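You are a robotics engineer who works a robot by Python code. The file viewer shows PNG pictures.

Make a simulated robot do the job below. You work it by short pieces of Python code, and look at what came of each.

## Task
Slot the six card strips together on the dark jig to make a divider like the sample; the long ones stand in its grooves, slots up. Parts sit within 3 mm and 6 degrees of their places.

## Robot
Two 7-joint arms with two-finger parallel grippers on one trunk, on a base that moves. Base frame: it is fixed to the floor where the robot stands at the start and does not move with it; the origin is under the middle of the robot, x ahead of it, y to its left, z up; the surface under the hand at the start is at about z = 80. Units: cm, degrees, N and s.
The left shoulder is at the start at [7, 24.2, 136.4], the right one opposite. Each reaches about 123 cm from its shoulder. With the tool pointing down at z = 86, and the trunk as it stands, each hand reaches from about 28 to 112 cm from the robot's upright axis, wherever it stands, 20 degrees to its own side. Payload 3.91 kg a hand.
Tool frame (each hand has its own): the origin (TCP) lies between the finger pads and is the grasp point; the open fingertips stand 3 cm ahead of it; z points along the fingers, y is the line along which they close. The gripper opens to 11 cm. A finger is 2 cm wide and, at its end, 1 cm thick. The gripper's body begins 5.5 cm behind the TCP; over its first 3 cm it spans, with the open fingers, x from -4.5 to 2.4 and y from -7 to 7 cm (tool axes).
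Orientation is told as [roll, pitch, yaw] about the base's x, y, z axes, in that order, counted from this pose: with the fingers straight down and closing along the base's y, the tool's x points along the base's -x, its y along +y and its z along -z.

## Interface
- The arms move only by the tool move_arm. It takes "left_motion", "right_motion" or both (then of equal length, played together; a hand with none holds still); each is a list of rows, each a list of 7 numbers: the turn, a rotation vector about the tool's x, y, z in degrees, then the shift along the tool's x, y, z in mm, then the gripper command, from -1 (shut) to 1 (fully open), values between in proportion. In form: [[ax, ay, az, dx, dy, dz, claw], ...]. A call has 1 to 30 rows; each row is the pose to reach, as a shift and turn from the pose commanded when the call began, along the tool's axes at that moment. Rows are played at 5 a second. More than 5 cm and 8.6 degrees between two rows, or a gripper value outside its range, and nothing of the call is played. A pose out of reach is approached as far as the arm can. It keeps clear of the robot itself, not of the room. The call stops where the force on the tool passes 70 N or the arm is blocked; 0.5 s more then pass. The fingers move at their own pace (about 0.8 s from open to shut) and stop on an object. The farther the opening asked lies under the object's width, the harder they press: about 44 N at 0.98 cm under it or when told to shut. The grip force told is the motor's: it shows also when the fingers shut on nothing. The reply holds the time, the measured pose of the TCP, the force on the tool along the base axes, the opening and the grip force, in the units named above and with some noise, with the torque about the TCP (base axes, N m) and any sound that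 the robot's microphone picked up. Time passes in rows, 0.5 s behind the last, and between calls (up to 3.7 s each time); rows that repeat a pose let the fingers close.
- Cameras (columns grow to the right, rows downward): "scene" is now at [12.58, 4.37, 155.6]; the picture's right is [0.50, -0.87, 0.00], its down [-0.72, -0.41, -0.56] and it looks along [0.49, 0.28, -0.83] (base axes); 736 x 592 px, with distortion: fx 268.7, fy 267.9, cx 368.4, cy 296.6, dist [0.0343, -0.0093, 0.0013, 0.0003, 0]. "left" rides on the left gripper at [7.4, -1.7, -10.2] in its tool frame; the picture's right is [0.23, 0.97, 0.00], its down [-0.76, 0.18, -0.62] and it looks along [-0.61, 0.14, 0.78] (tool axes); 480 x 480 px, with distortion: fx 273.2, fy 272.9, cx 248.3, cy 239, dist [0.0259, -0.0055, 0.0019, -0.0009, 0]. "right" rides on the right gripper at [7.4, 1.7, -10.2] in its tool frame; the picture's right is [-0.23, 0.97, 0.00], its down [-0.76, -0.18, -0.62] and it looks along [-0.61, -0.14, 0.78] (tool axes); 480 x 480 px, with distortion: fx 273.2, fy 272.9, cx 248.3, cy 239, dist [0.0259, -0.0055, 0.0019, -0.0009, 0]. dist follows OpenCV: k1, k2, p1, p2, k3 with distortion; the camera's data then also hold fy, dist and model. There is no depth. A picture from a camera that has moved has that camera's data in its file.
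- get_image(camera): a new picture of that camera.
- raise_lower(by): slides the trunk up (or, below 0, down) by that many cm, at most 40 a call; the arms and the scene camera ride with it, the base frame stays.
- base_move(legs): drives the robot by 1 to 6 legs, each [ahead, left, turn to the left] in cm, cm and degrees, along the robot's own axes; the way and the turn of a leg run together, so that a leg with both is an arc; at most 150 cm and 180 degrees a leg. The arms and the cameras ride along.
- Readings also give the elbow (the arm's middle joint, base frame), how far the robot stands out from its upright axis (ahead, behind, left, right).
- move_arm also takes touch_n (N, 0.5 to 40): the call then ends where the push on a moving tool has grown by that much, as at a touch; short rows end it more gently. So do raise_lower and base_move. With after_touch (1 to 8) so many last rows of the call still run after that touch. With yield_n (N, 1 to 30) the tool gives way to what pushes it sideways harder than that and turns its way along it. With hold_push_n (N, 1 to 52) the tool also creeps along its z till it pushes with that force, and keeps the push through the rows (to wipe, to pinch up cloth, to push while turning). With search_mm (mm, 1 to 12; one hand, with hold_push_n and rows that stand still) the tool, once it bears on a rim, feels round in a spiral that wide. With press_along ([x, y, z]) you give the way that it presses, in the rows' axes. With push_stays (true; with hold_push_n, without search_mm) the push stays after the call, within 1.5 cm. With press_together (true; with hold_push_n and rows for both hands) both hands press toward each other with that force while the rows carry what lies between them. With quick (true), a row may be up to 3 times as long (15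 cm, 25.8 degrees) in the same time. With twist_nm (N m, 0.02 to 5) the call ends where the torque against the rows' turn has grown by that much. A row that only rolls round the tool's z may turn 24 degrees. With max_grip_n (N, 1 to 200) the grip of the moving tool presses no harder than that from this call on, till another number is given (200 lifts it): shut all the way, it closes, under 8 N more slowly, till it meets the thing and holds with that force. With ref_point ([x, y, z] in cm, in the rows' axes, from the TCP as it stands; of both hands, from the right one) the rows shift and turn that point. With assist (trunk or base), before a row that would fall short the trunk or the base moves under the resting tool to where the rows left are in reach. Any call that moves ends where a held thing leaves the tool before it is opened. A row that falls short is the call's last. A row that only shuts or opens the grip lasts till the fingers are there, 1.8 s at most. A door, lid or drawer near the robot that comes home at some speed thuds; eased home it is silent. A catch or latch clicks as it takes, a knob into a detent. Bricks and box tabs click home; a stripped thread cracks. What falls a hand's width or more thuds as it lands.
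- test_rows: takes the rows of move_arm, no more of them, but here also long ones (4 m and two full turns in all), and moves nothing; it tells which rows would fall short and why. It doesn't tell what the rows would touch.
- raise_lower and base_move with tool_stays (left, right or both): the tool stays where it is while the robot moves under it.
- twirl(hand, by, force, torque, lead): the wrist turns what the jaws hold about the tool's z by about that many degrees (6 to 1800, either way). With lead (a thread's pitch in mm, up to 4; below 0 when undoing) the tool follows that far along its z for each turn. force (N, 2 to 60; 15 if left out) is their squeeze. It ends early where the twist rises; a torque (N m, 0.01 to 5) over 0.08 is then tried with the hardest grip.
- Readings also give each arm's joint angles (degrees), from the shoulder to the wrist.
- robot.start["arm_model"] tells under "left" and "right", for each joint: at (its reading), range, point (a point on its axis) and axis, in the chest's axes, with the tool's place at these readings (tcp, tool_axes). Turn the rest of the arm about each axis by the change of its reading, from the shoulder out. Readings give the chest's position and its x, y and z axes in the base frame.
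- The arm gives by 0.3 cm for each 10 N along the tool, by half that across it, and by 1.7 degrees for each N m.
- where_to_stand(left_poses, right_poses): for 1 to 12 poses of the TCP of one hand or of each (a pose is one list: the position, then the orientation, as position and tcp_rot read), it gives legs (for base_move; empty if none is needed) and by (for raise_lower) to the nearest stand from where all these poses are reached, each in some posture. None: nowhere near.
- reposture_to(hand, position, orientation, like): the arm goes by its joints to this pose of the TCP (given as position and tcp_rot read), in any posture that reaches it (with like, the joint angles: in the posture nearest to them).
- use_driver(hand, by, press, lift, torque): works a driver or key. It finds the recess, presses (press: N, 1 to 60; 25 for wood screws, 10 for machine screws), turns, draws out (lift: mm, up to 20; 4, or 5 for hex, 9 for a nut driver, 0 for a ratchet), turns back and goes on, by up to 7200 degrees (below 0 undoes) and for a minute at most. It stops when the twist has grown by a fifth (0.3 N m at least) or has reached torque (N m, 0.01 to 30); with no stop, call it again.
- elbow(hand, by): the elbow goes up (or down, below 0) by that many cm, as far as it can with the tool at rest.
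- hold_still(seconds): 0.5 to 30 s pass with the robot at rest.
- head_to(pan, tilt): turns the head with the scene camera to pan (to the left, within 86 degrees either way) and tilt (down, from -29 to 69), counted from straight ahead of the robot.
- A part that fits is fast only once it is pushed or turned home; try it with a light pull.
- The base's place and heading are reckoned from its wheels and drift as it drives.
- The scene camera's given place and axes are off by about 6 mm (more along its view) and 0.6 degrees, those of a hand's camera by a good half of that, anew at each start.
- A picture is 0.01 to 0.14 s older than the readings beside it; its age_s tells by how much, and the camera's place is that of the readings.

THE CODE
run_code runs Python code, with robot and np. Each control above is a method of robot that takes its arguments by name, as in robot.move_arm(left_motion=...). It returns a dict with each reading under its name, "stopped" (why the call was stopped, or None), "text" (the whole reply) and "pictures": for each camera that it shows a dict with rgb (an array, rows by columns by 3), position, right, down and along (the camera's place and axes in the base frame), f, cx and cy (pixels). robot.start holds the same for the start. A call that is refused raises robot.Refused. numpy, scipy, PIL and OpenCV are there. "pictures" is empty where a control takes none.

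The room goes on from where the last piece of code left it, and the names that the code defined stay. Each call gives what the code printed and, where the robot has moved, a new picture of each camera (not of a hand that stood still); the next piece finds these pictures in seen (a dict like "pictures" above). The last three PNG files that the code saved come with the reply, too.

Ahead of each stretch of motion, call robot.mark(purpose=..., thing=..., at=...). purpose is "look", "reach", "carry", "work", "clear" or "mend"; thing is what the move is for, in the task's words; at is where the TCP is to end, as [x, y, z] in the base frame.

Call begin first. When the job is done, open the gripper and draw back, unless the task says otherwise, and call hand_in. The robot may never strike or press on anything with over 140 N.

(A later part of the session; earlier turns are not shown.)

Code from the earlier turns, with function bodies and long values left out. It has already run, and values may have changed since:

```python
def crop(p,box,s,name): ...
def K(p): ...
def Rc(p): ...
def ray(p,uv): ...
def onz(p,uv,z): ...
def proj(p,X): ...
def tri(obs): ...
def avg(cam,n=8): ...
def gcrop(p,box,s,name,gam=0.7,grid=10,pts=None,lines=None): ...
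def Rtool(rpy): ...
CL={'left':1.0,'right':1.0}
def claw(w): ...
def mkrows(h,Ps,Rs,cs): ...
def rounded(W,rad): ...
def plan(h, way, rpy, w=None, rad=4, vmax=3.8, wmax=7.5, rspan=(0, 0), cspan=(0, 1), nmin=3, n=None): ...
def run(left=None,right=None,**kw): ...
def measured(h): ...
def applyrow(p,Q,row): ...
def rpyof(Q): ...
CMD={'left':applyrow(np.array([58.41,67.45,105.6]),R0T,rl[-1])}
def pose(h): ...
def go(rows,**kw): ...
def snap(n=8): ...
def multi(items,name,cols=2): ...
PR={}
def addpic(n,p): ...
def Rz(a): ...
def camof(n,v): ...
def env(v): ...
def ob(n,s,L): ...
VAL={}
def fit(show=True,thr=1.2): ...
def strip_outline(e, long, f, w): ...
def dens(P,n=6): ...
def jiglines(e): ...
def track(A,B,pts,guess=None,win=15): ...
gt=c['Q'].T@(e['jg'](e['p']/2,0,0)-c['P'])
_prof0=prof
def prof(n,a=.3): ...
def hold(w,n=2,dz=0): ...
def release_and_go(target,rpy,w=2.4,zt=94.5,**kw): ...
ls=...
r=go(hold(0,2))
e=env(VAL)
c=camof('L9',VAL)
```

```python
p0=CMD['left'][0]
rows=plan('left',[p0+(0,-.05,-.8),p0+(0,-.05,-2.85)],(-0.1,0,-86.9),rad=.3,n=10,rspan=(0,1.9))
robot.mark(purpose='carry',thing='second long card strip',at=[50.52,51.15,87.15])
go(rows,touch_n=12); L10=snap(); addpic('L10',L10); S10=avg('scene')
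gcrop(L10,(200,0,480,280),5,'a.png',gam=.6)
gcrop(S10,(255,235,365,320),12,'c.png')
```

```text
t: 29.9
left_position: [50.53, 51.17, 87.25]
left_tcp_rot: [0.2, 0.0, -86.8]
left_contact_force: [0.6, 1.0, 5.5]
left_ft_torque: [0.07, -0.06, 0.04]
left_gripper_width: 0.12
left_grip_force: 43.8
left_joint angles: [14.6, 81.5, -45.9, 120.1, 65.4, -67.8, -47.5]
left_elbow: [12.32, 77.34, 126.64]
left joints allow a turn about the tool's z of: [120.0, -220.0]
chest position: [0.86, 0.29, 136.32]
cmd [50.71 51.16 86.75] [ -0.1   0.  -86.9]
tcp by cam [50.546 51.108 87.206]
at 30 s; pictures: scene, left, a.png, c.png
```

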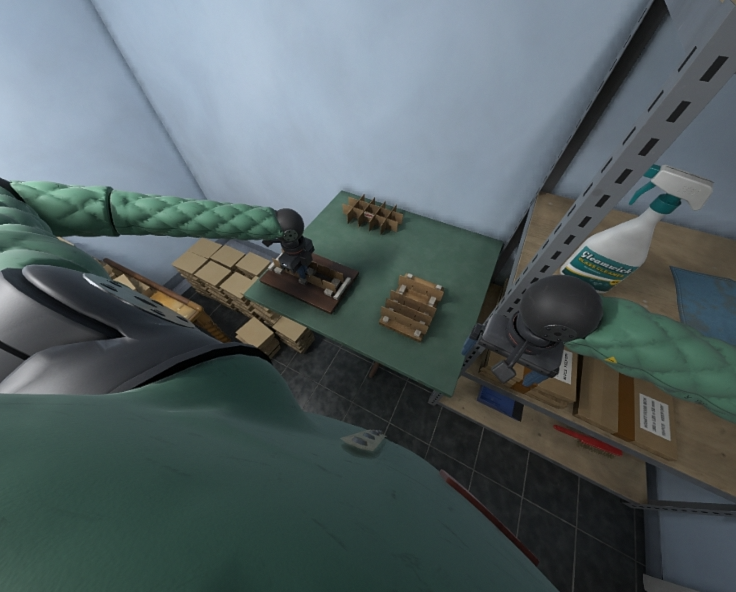

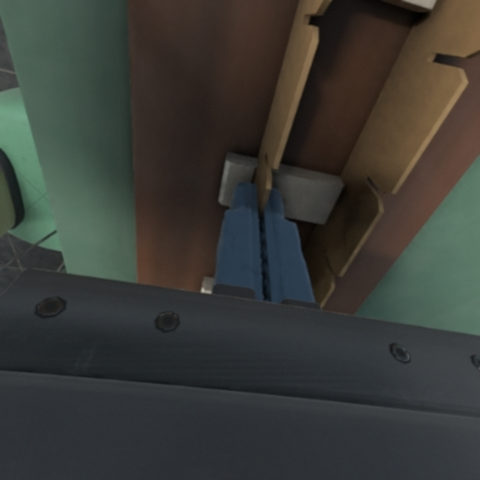

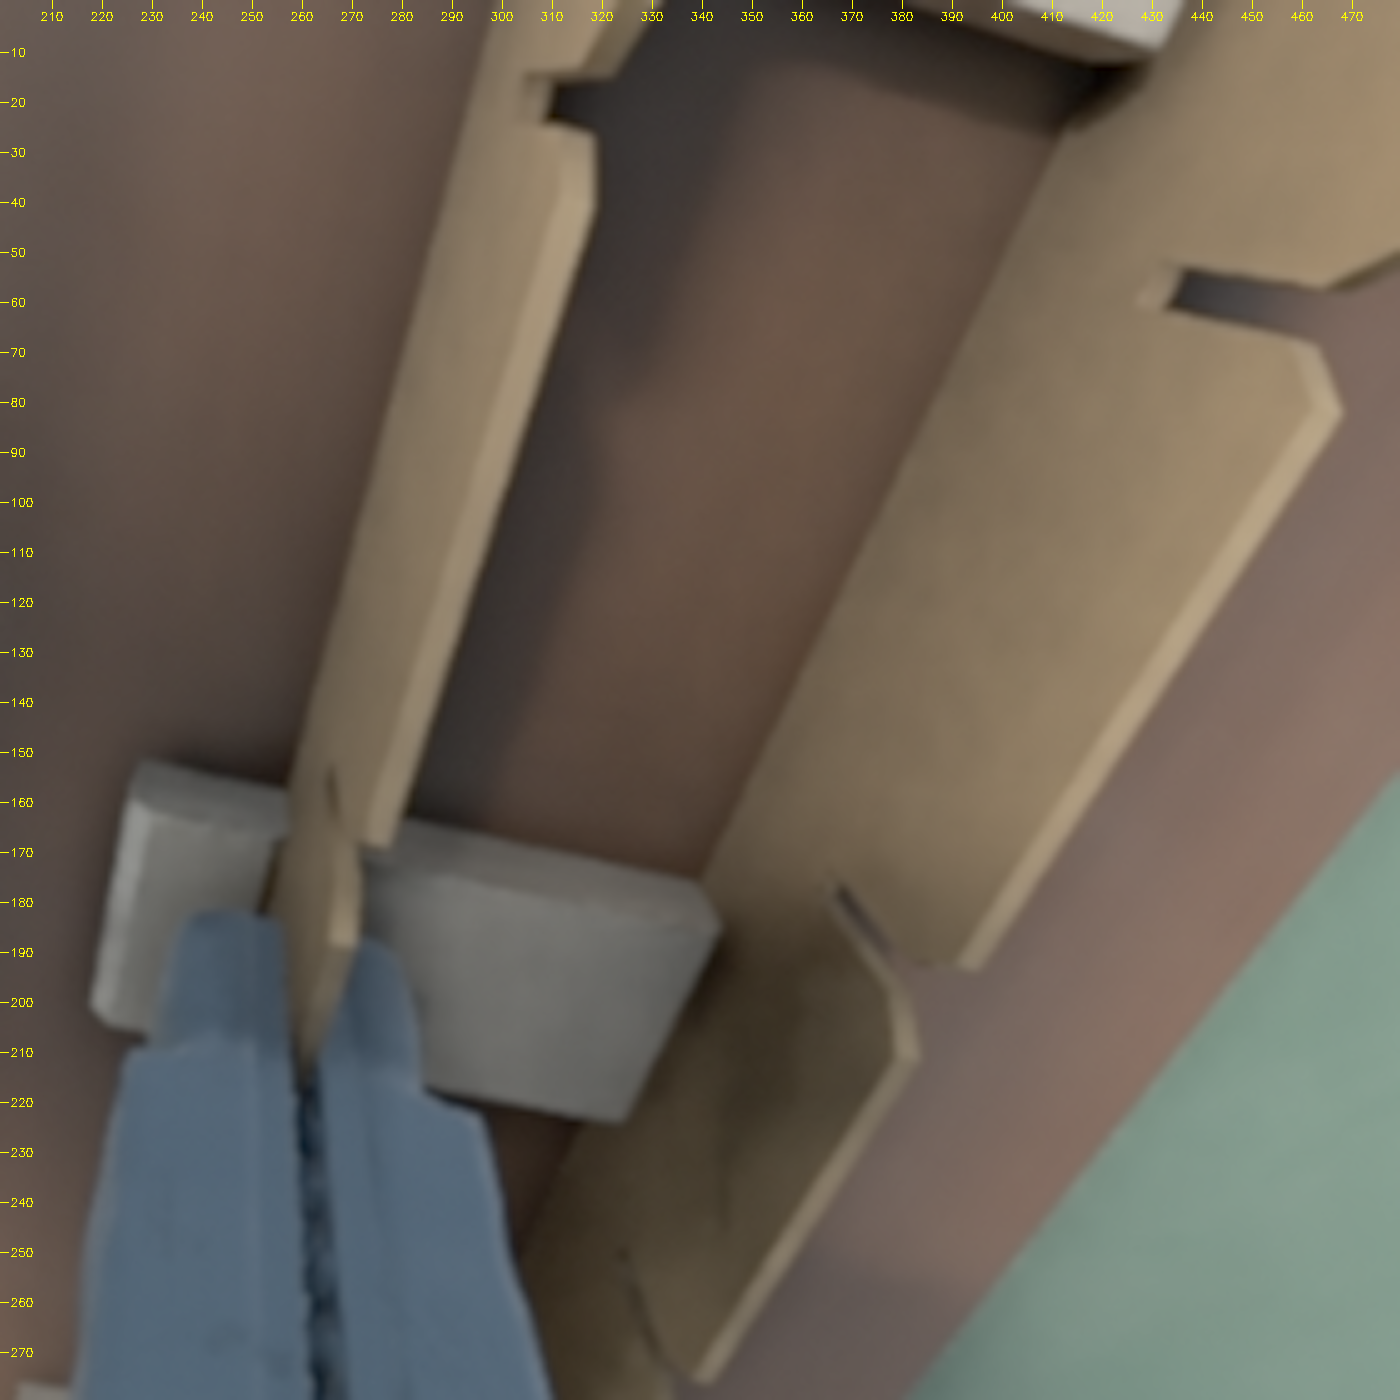

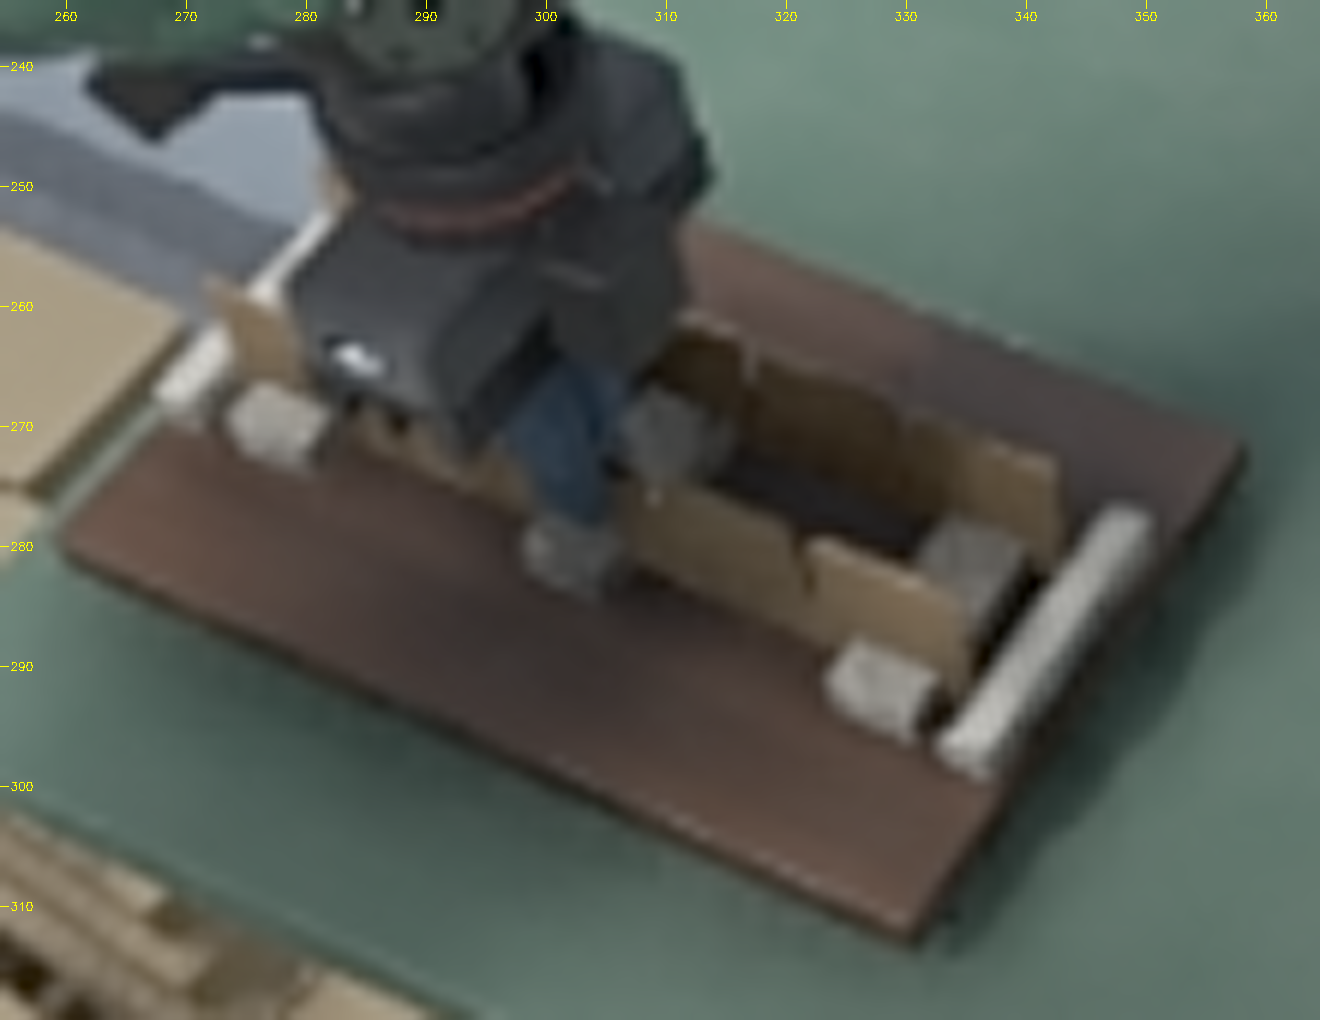

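```python
ob('L10',.5,[('jg(-ao2,hw,0)',(227.7,151)),('jg(-ao2,-hw,hb-ch)',(217.4,201.3)),('jg(-ao2+cw,-hw,hb)',(221.3,205)),('jg(p/2-g,hw,0)',(339,176)),('jg(p/2-g-cw,-hw,hb)',(324.3,224.5)),('jg(p/2-g,D-hw,hb-ch)',(431.7,9.8)),
 ('jg(p/2+wF,uF+1.5*p-m,H)',(465,81.3)),('jg(p/2+wF,uF+.5*p+m,H)',(393,193.4)),('jg(p/2+wF,uF+.5*p-m,H)',(381.3,211.3)),('jg(p/2+wF,uF-.5*p+m,H)',(340,276.3)),
 ('jg(p/2+wF*.5+t/2,uF+1.5*p+sl,H/2)',(436.5,53)),('jg(p/2+wF*.5+t/2,uF+1.5*p-sl,H/2)',(432.3,61.5)),('jg(p/2+wF*.88+t/2,uF+1.5*p-sl,H-cd)',(463,68.6))])
fit(False); e=env(VAL); c=camof('L10',VAL); gt=c['Q'].T@(e['jg'](-e['p']/2,e['uF'],e['H'])-c['P']); print('wanted top middle in tool',gt,'is',e['h2x'],e['h2z'],'uF',e['uF'],'jth',e['jth'])
def rackview(P,name,k):
    addpic(name,P); c=camof(name,VAL); print(c['P'],rpyof(c['Q']),'strip in tool (by readings)',c['Q'].T@(e['rk'](k,0)-c['P']))
    T=camof('T',VAL); ls=[proj(T,strip_outline(e,False,lambda u,w,d:(u,w,d+.33),w)) for w in(-.125,.125)]
    multi([(P,(280,0,345,65),10,dict(gam=.6,lines=ls)),(P,(240,125,305,190),10,dict(gam=.5,lines=ls)),(P,(215,235,280,300),10,dict(gam=.6,lines=ls)),(P,(280,0,345,65),10,dict(gam=.6))],'a.png')
if abs(gt[0]-e['h2x'])<.1 and abs(gt[2]-e['h2z'])<.15:
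    rows=release_and_go((65.94,15.5,86.8),(-.1,-.2,-87.0))
    t=robot.test_rows(left_motion=rows)['text']; print(len(rows),t)
    robot.mark(purpose='reach',thing='first short card strip',at=[65.8,15.5,87.0])
    go(rows); L11=snap(); rackview(L11,'L11',5)
```

```text
T rms 0.24 []
L2 rms 0.37 []
R0 rms 0.36 []
R1 rms 0.2 []
S0 rms 0.24 []
L1 rms 0.48 []
L0 rms 0.45 []
L3 rms 0.31 []
L5 rms 0.32 []
L7 rms 0.18 []
L9 rms 0.36 []
L10 rms 0.37 []
wanted top middle in tool [0.119 0.033 0.412] is 0.10002138846291234 0.3616494731192999 uF 0.03018769173367335 jth 3.3875367406147383
23 every row is in reach
t: 35.6
left_position: [65.79, 15.6, 87.04]
left_tcp_rot: [0.1, 0.0, -86.8]
left_contact_force: [-0.6, -0.1, 0.8]
left_ft_torque: [-0.01, -0.04, -0.03]
left_gripper_width: 2.4
left_grip_force: 0.0
left_joint angles: [36.4, 38.4, -56.0, 110.3, 50.7, -97.7, -30.6]
left_elbow: [34.77, 55.56, 102.01]
left joints allow a turn about the tool's z of: [150.0, -220.0]
chest position: [0.95, -0.02, 136.26]
cmd [65.94 15.5  86.8 ] [ -0.1  -0.2 -87. ]
tcp by cam [65.848 15.447 87.073]
[65.827 15.517 87.063] [  0.152  -0.036 -86.816] strip in tool (by readings) [ 0.023 -0.062  0.444]
at 36 s; pictures: scene, left, a.png
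```

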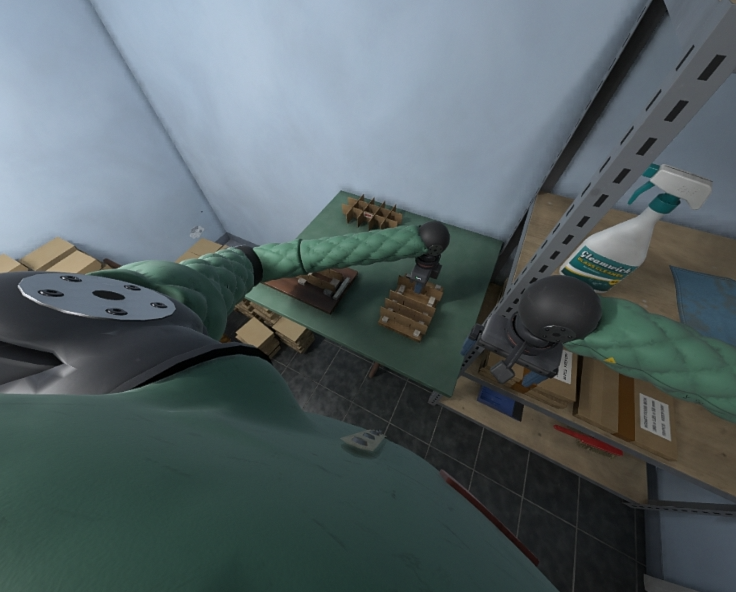

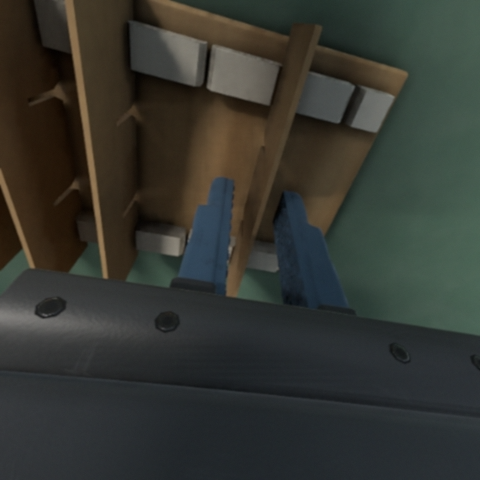

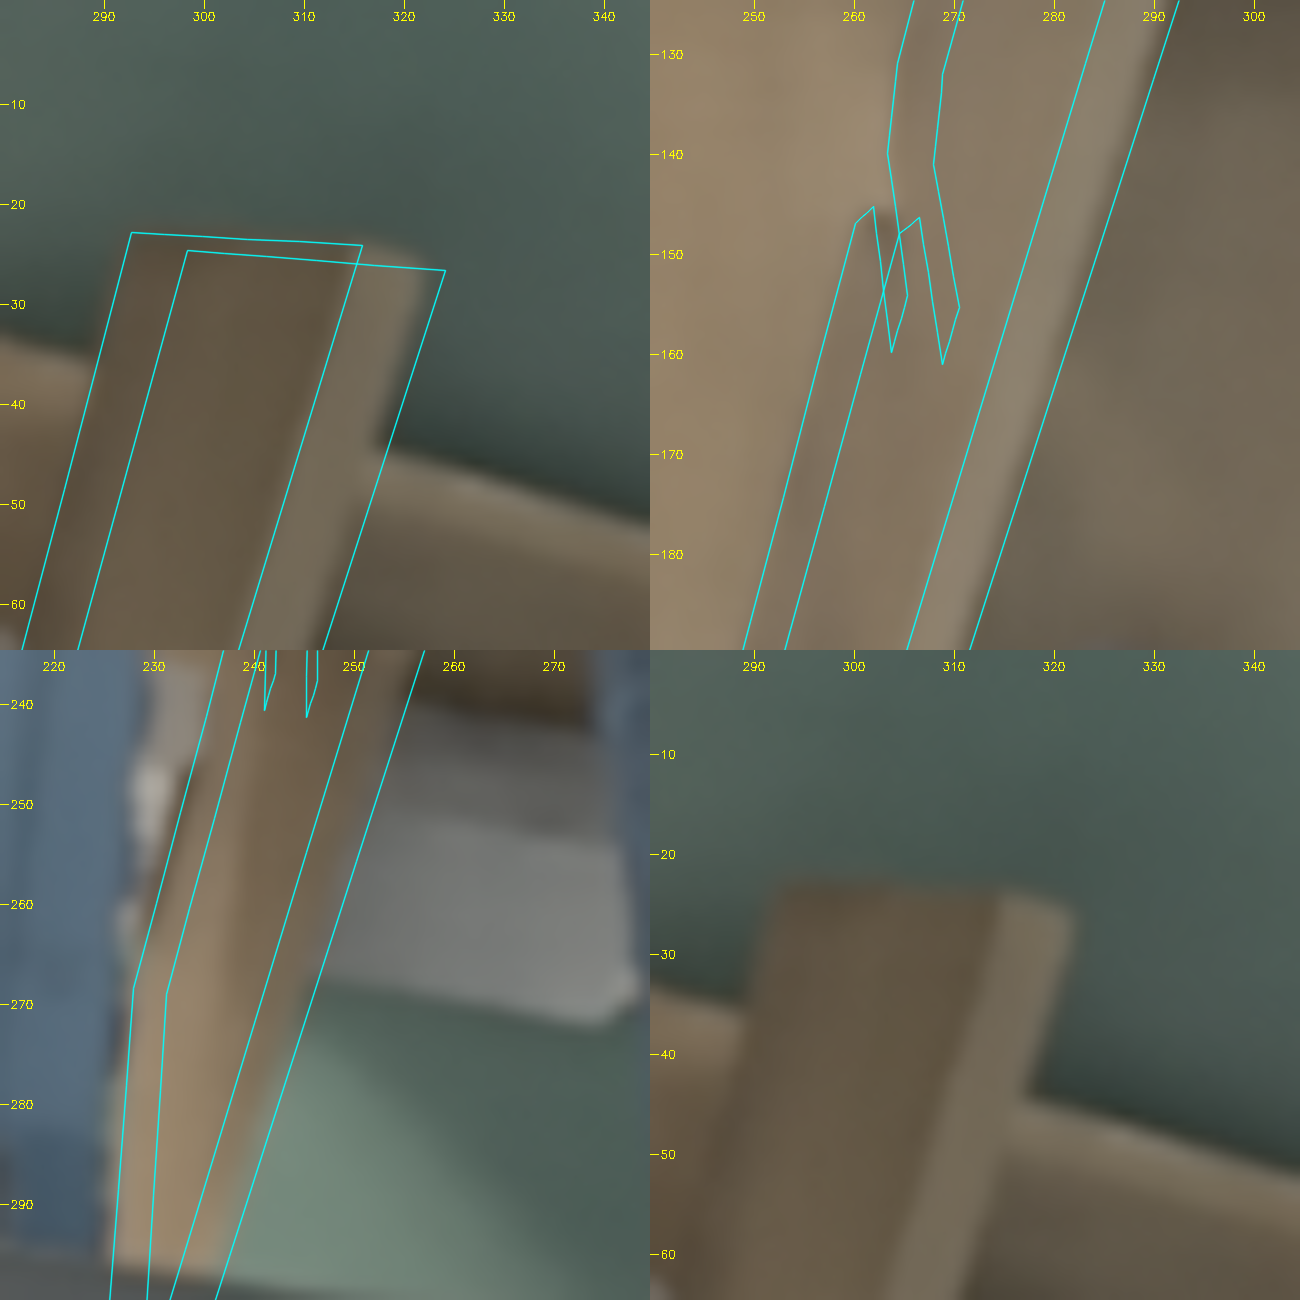

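```python
OFF=np.array([.19,.02,0])
def grip_and_carry(j,thing,off,rpy=(-.1,0,3.15),d=(0,0,0)):
    p0,Q=CMD['left']
    robot.mark(purpose='reach',thing=thing,at=[float(x) for x in p0+(-.1,0,.2)])
    r=go(mkrows('left',[p0+d]*2,[Q]*2,[-1,-1]))
    assert r['left_grip_force']>30 and np.linalg.norm(r['left_contact_force'])<5
    p0=CMD['left'][0]; G0=e['jg'](0,j*e['p']+e['uF']); G=G0+off
    rows=plan('left',[(p0[0],p0[1],96.5),(G[0],G[1],96.5),(G[0],G[1],92.8)],rpy,rad=[(4,4),(6,3)],vmax=4.2,wmax=8.2,rspan=(7.5,2))
    print(len(rows),robot.test_rows(left_motion=rows)['text'])
    robot.mark(purpose='carry',thing=thing,at=[float(G0[0]),float(G0[1]),87.2])
    go(rows)
def longlines(e,c,ws=(-.125,.125)):
    return [proj(c,strip_outline(e,True,lambda u,w,d:e['jg'](s*e['p']/2+w+e['w'+n]*(1-d/e['H']),u+e['u'+n],e['H']-d),w_)) for s,n in((1,'F'),(-1,'N')) for w_ in ws]
grip_and_carry(1.5,'first short card strip',OFF,d=(-.04,0,0))
L12=snap(); addpic('L12',L12); c=camof('L12',VAL)
T=camof('T',VAL); ls=[proj(T,strip_outline(e,False,lambda u,w,d:(u,w,d+.33),w)) for w in(-.125,.125)]
gcrop(L12,(0,0,480,320),3,'a.png',grid=20,gam=.6,lines=ls+longlines(e,c,(-.125,)))
```

```text
t: 36.6
left_position: [65.81, 15.57, 87.0]
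left_tcp_rot: [0.1, 0.0, -86.8]
left_contact_force: [-0.8, 0.9, -0.7]
left_ft_torque: [0.0, -0.03, 0.01]
left_gripper_width: 0.14
left_grip_force: 43.8
left_joint angles: [36.4, 38.3, -56.0, 110.2, 50.8, -97.7, -30.6]
left_elbow: [35.22, 55.37, 102.26]
left joints allow a turn about the tool's z of: [150.0, -220.0]
chest position: [0.96, -0.02, 136.26]
cmd [65.9 15.5 86.8] [ -0.1  -0.2 -87. ]
23 every row is in reach
t: 41.7
left_position: [52.5, 59.02, 93.0]
left_tcp_rot: [-0.2, 0.0, 2.9]
left_contact_force: [-1.0, 0.2, 0.2]
left_ft_torque: [0.02, 0.0, -0.03]
left_gripper_width: 0.14
left_grip_force: 44.1
left_joint angles: [6.0, 88.2, -32.8, 116.3, 75.5, -66.7, 32.9]
left_elbow: [10.61, 78.01, 132.89]
left joints allow a turn about the tool's z of: [200.0, -140.0]
chest position: [0.81, 0.43, 136.22]
cmd [52.794 58.926 92.8  ] [-0.1   0.    3.15]
tcp by cam [52.666 58.877 92.934]
at 42 s; pictures: scene, left, a.png
```

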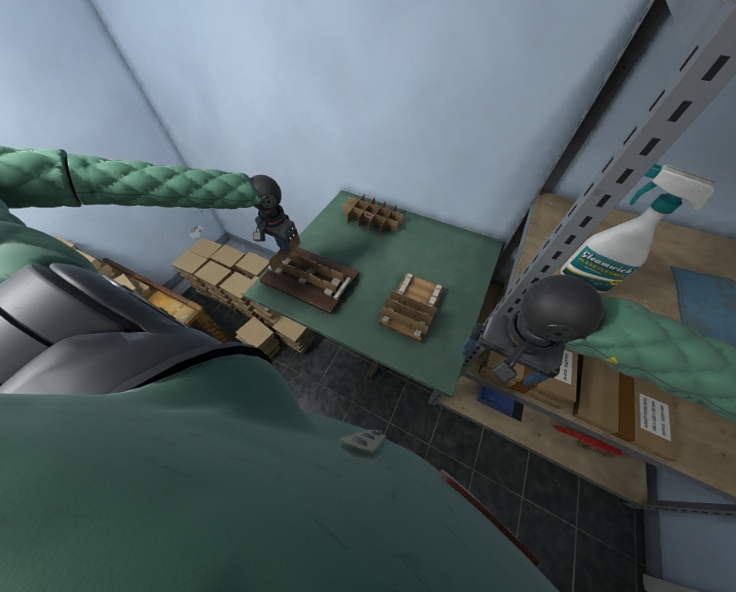

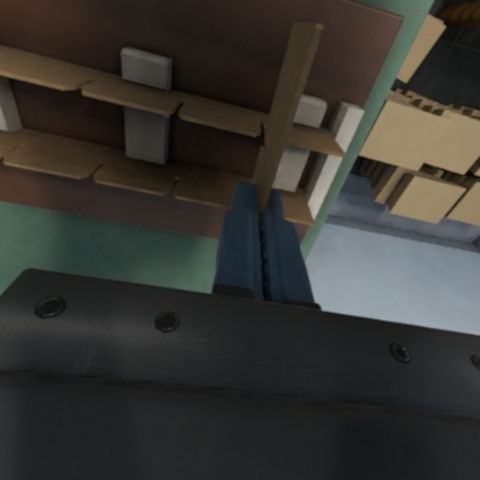

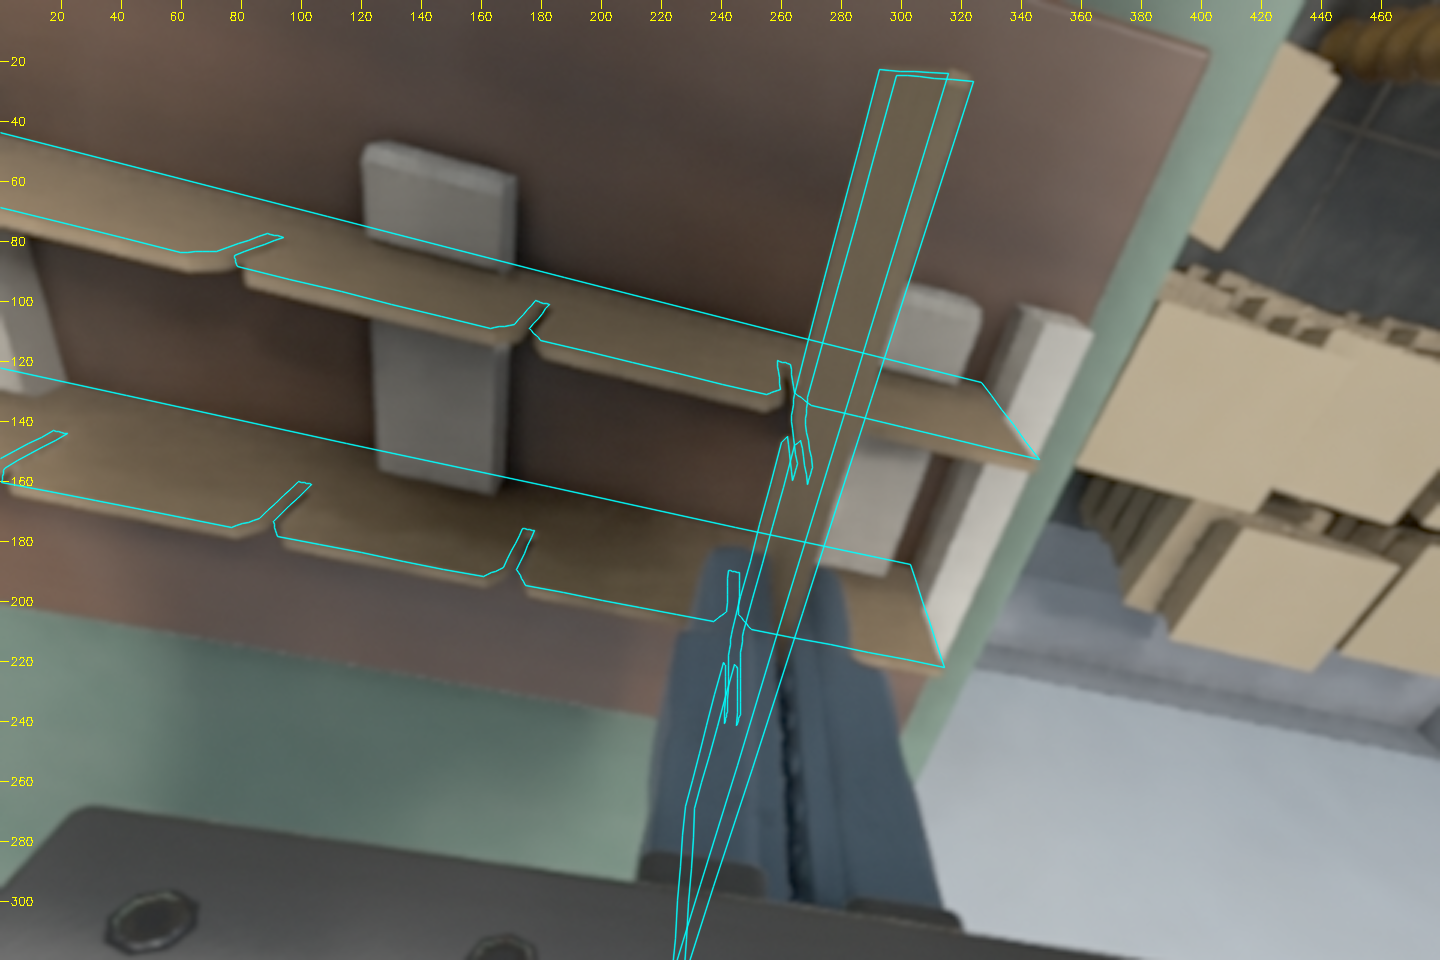

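```python
gcrop(L12,(40,35,200,205),8,'a.png',gam=.55)
gcrop(L12,(220,80,380,240),8,'b.png',gam=.55)
multi([(L12,(280,0,345,65),10,dict(gam=.55)),(L12,(360,0,425,65),10,dict(gam=.55))],'c.png')
```

```text
at 42 s; pictures: a.png, b.png, c.png
```

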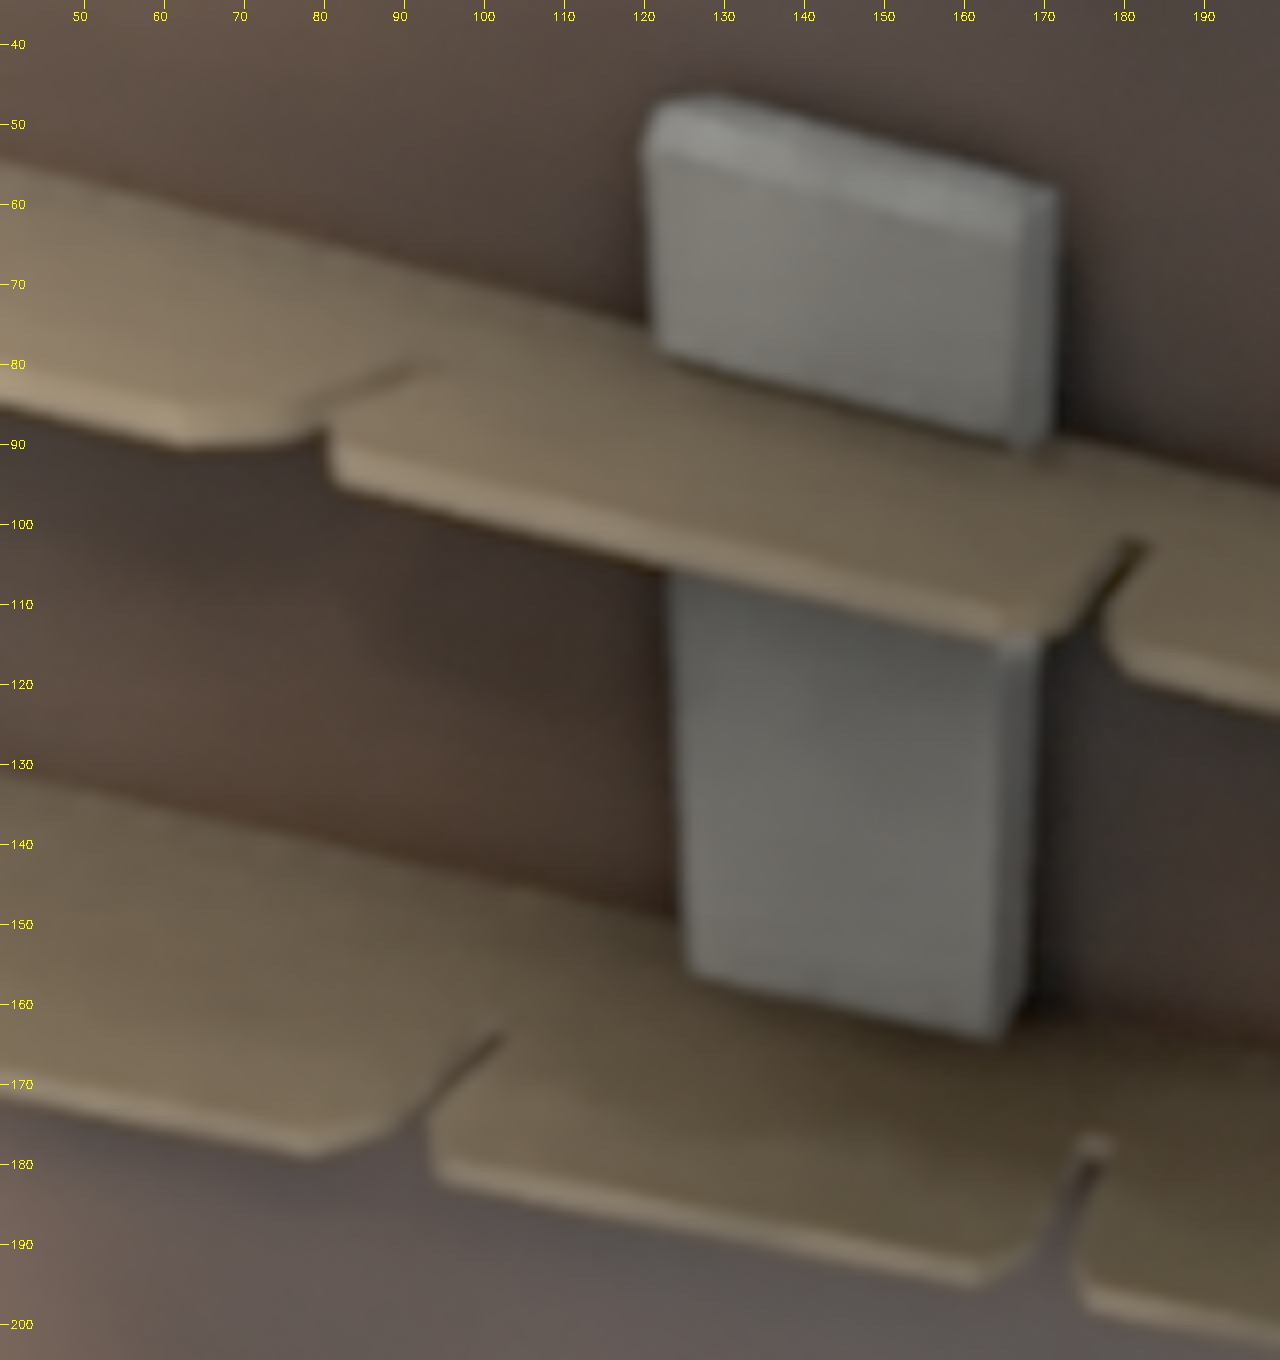

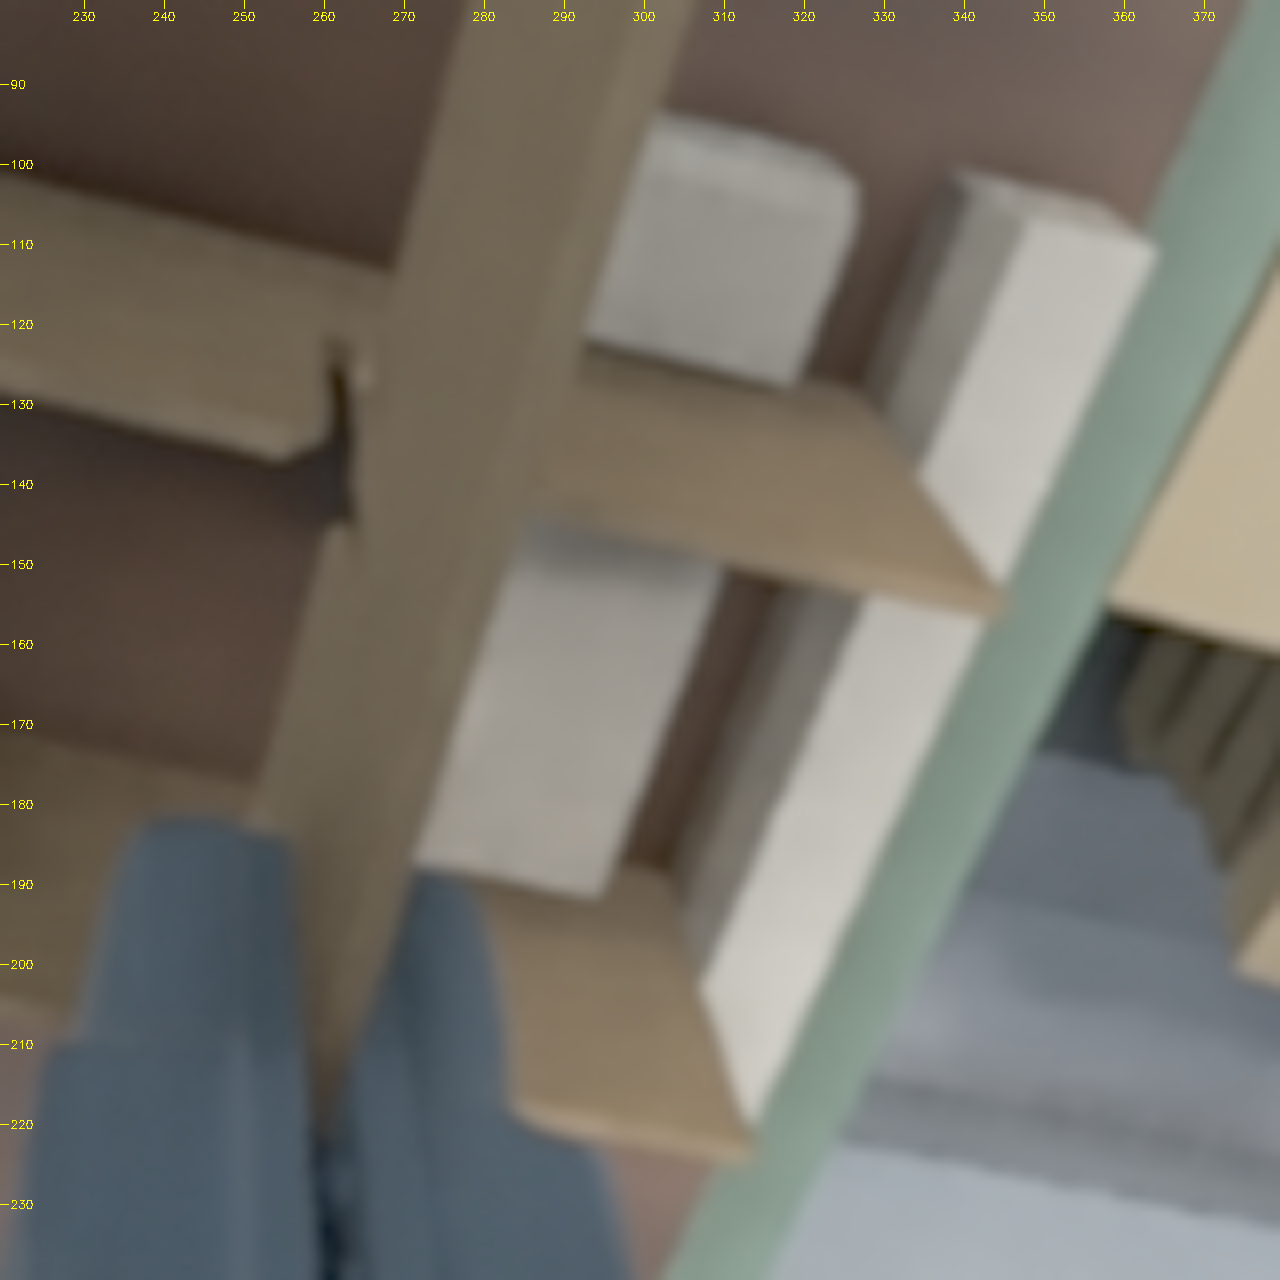

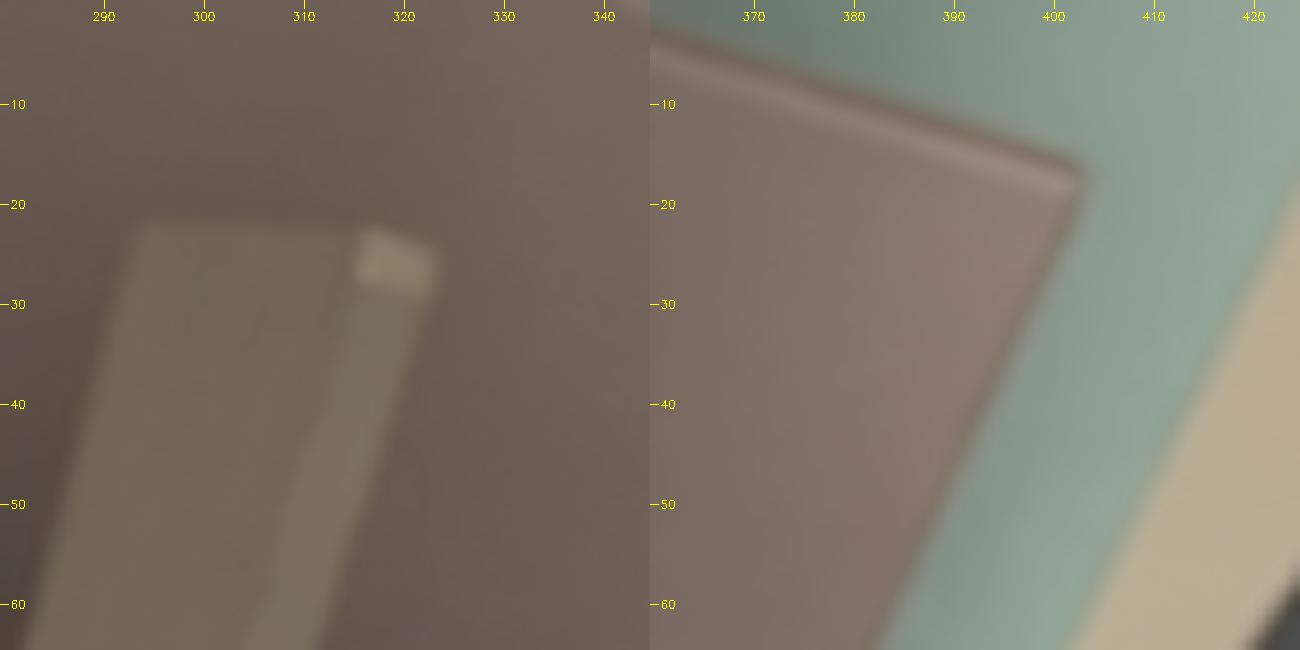

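```python
PR.update(h3x=(0,.3),h3z=(.35,.1))
ob('L12',.5,[('jg(-p/2+wN+t/2,uN-.5*p-m,H)',(62.5,90.6)),('jg(-p/2+wN+t/2,uN-.5*p+m,H)',(81.5,95.3)),('jg(-p/2+wN+t/2,uN+.5*p-m,H)',(164.3,115.2)),('jg(-p/2+wN+t/2,uN+.5*p+m,H)',(181,119.5)),('jg(-p/2+wN+t/2,uN+1.5*p-m,H)',(254.6,137.3)),('jg(-p/2+wN+t/2,uN+hl,H)',(344.5,157.8)),('jg(-p/2-t/2,uN+hl,0)',(327,127.6)),
('jg(p/2+wF+t/2,uF-.5*p-m,H)',(78.7,179.3)),('jg(p/2+wF+t/2,uF-.5*p+m,H)',(94.2,182.2)),('jg(p/2+wF+t/2,uF+.5*p-m,H)',(161.8,195.5)),('jg(p/2+wF+t/2,uF+.5*p+m,H)',(175.5,198.3)),('jg(p/2+wF+t/2,uF+hl,H)',(313,225.3)),('jg(p/2-t/2,uF+hl,0)',(303.3,188.5)),
('jg(-ao2,hw,0)',(172,58)),('jg(-ao2+cw,hw,hb)',(167,64.7)),('jg(-ao2+cw,-hw,hb)',(119.7,52.8)),('jg(-p/2-g-cw,-hw,hb)',(121.5,78.3)),('jg(-p/2-g-cw,hw,hb)',(166,90.2)),('jg(p/2-g-cw,-hw,hb)',(125.5,156.3)),('jg(p/2-g-cw,hw,hb)',(163.8,164.7)),('jg(p/2-g-cw,D+hw,hb)',(294.7,192)),('jg(-p/2-g-cw,D+hw,hb)',(319.2,128)),('jg(-as_,Bo,hst)',(364.5,110.3)),('jg(-A,B)',(403.3,17.8))])
ob('T',.5,[('(h3x+hs,-t/2,h3z+H)',(293.6,21.3)),('(h3x+hs,-t/2,h3z)',(316.6,22.4)),('(h3x+hs,t/2,h3z)',(324,24.6)),('(h3x+p/2-sl,-t/2,h3z+H-cd)',(262.5,144.7))])
fit(); e=env(VAL)
def slots_in_tool(n,j):
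    c=camof(n,VAL); a=[c['Q'].T@(e['jg'](s*e['p']/2+e['w'+k],j*e['p']+e['u'+k],e['H'])-c['P']) for s,k in((-1,'N'),(1,'F'))]
    print(c['P'],rpyof(c['Q']),'slots in tool',a,'mid',(a[0]+a[1])/2); return a
slots_in_tool('L12',1.5)
```

```text
T rms 0.24 []
L2 rms 0.37 []
R0 rms 0.35 []
R1 rms 0.2 []
S0 rms 0.25 []
L1 rms 0.51 [('jg(ao2,D+hw,hb-ch)', [0.3, 1.2])]
L0 rms 0.46 []
L3 rms 0.31 []
L5 rms 0.32 []
L7 rms 0.18 []
L9 rms 0.37 []
L10 rms 0.37 []
L12 rms 0.26 []
mLt0=-0.41±0.02, mLr0=-0.10±0.08, mLt1=-0.25±0.04, mLr1=-0.31±0.08, mLt2=0.56±0.06, mLr2=-0.02±0.08, mRt0=-0.00±0.14, mRr0=0.09±0.17, mRt1=0.43±0.15, mRr1=-0.12±0.15, mRt2=-0.40±0.14, mRr2=-0.16±0.13, mSt0=0.32±0.35, mSr0=0.10±0.24, mSt1=0.09±0.36, mSr1=0.11±0.22, mSt2=0.05±0.23, mSr2=0.29±0.15, fx=0.98±0.01, fz=3.01±0.05, fw=0.07±0.02, rx=60.68±0.06, ry=15.25±0.10, rth=3.31±0.11, rs=3.41±0.01, zt=86.63±0.09, H=4.99±0.03, p=5.02±0.02, t=0.23±0.01, hs=7.51±0.03, hl=12.58±0.04, m=0.44±0.00, jx=53.06±0.04, jy=51.38±0.04, jth=3.37±0.09, zp=81.86±0.08, A=9.41±0.03, B=14.40±0.05, D=10.24±0.03, hw=1.33±0.01, hb=1.43±0.03, ao=4.20±0.50, ao2=4.37±0.02, as_=4.54±0.03, Bo=14.07±0.07, hst=1.35±0.13, ch=0.29±0.03, u1=-0.01±0.08, w1=-0.01±0.03, u2=0.01±0.09, w2=0.00±0.03, u3=0.01±0.09, w3=-0.00±0.03, u4=-0.01±0.08, w4=0.02±0.02, u5=0.01±0.08, w5=-0.03±0.02, u6=-0.01±0.08, w6=0.01±0.03, g=0.14±0.01, cw=0.20±0.01, uF=0.02±0.02, wF=0.03±0.02, uN=-0.01±0.02, wN=0.01±0.02, h1x=-0.05±0.03, h1z=0.26±0.06, h2x=0.11±0.03, h2z=0.35±0.06, sl=0.14±0.00, cd=0.62±0.02, h3x=0.06±0.03, h3z=0.34±0.06
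[52.515 58.925 92.999] [-0.217  0.057  3.124] slots in tool [array([ 2.399, -0.018,  6.154]), array([-2.642,  0.032,  6.148])] mid [-0.122  0.007  6.151]
at 42 s; pictures: none, as the robot has not moved
```

```python
def insert(d,rpy,thing,j,z=86.75):
    p0=CMD['left'][0]; G0=e['jg'](0,j*e['p'])
    rows=plan('left',[p0+(d[0],d[1],-.6),(p0[0]+d[0],p0[1]+d[1],z)],rpy,rad=.2,n=16,rspan=(0,p0[2]-z-.6))
    robot.mark(purpose='carry',thing=thing,at=[float(G0[0]),float(G0[1]),87.2])
    return go(rows,touch_n=12)
insert((.17,.0),(.05,0,3.45),'first short card strip',1.5)
L13=snap(); addpic('L13',L13); c=camof('L13',VAL); S13=avg('scene')
gcrop(L13,(120,0,440,300),4,'a.png',grid=20,gam=.55)
gcrop(S13,(255,235,365,320),12,'c.png')
```

```text
t: 45.4
left_position: [52.64, 59.07, 87.38]
left_tcp_rot: [-0.3, -0.2, 3.5]
left_contact_force: [0.9, 0.5, 5.2]
left_ft_torque: [-0.03, -0.1, -0.03]
left_gripper_width: 0.14
left_grip_force: 44.2
left_joint angles: [5.0, 83.0, -34.3, 112.5, 70.8, -65.9, 32.6]
left_elbow: [10.57, 77.73, 128.02]
left joints allow a turn about the tool's z of: [200.0, -140.0]
chest position: [0.76, 0.38, 136.23]
cmd [52.964 58.926 86.75 ] [0.05 0.   3.45]
tcp by cam [52.951 58.967 87.227]
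at 45 s; pictures: scene, left, a.png, c.png
```

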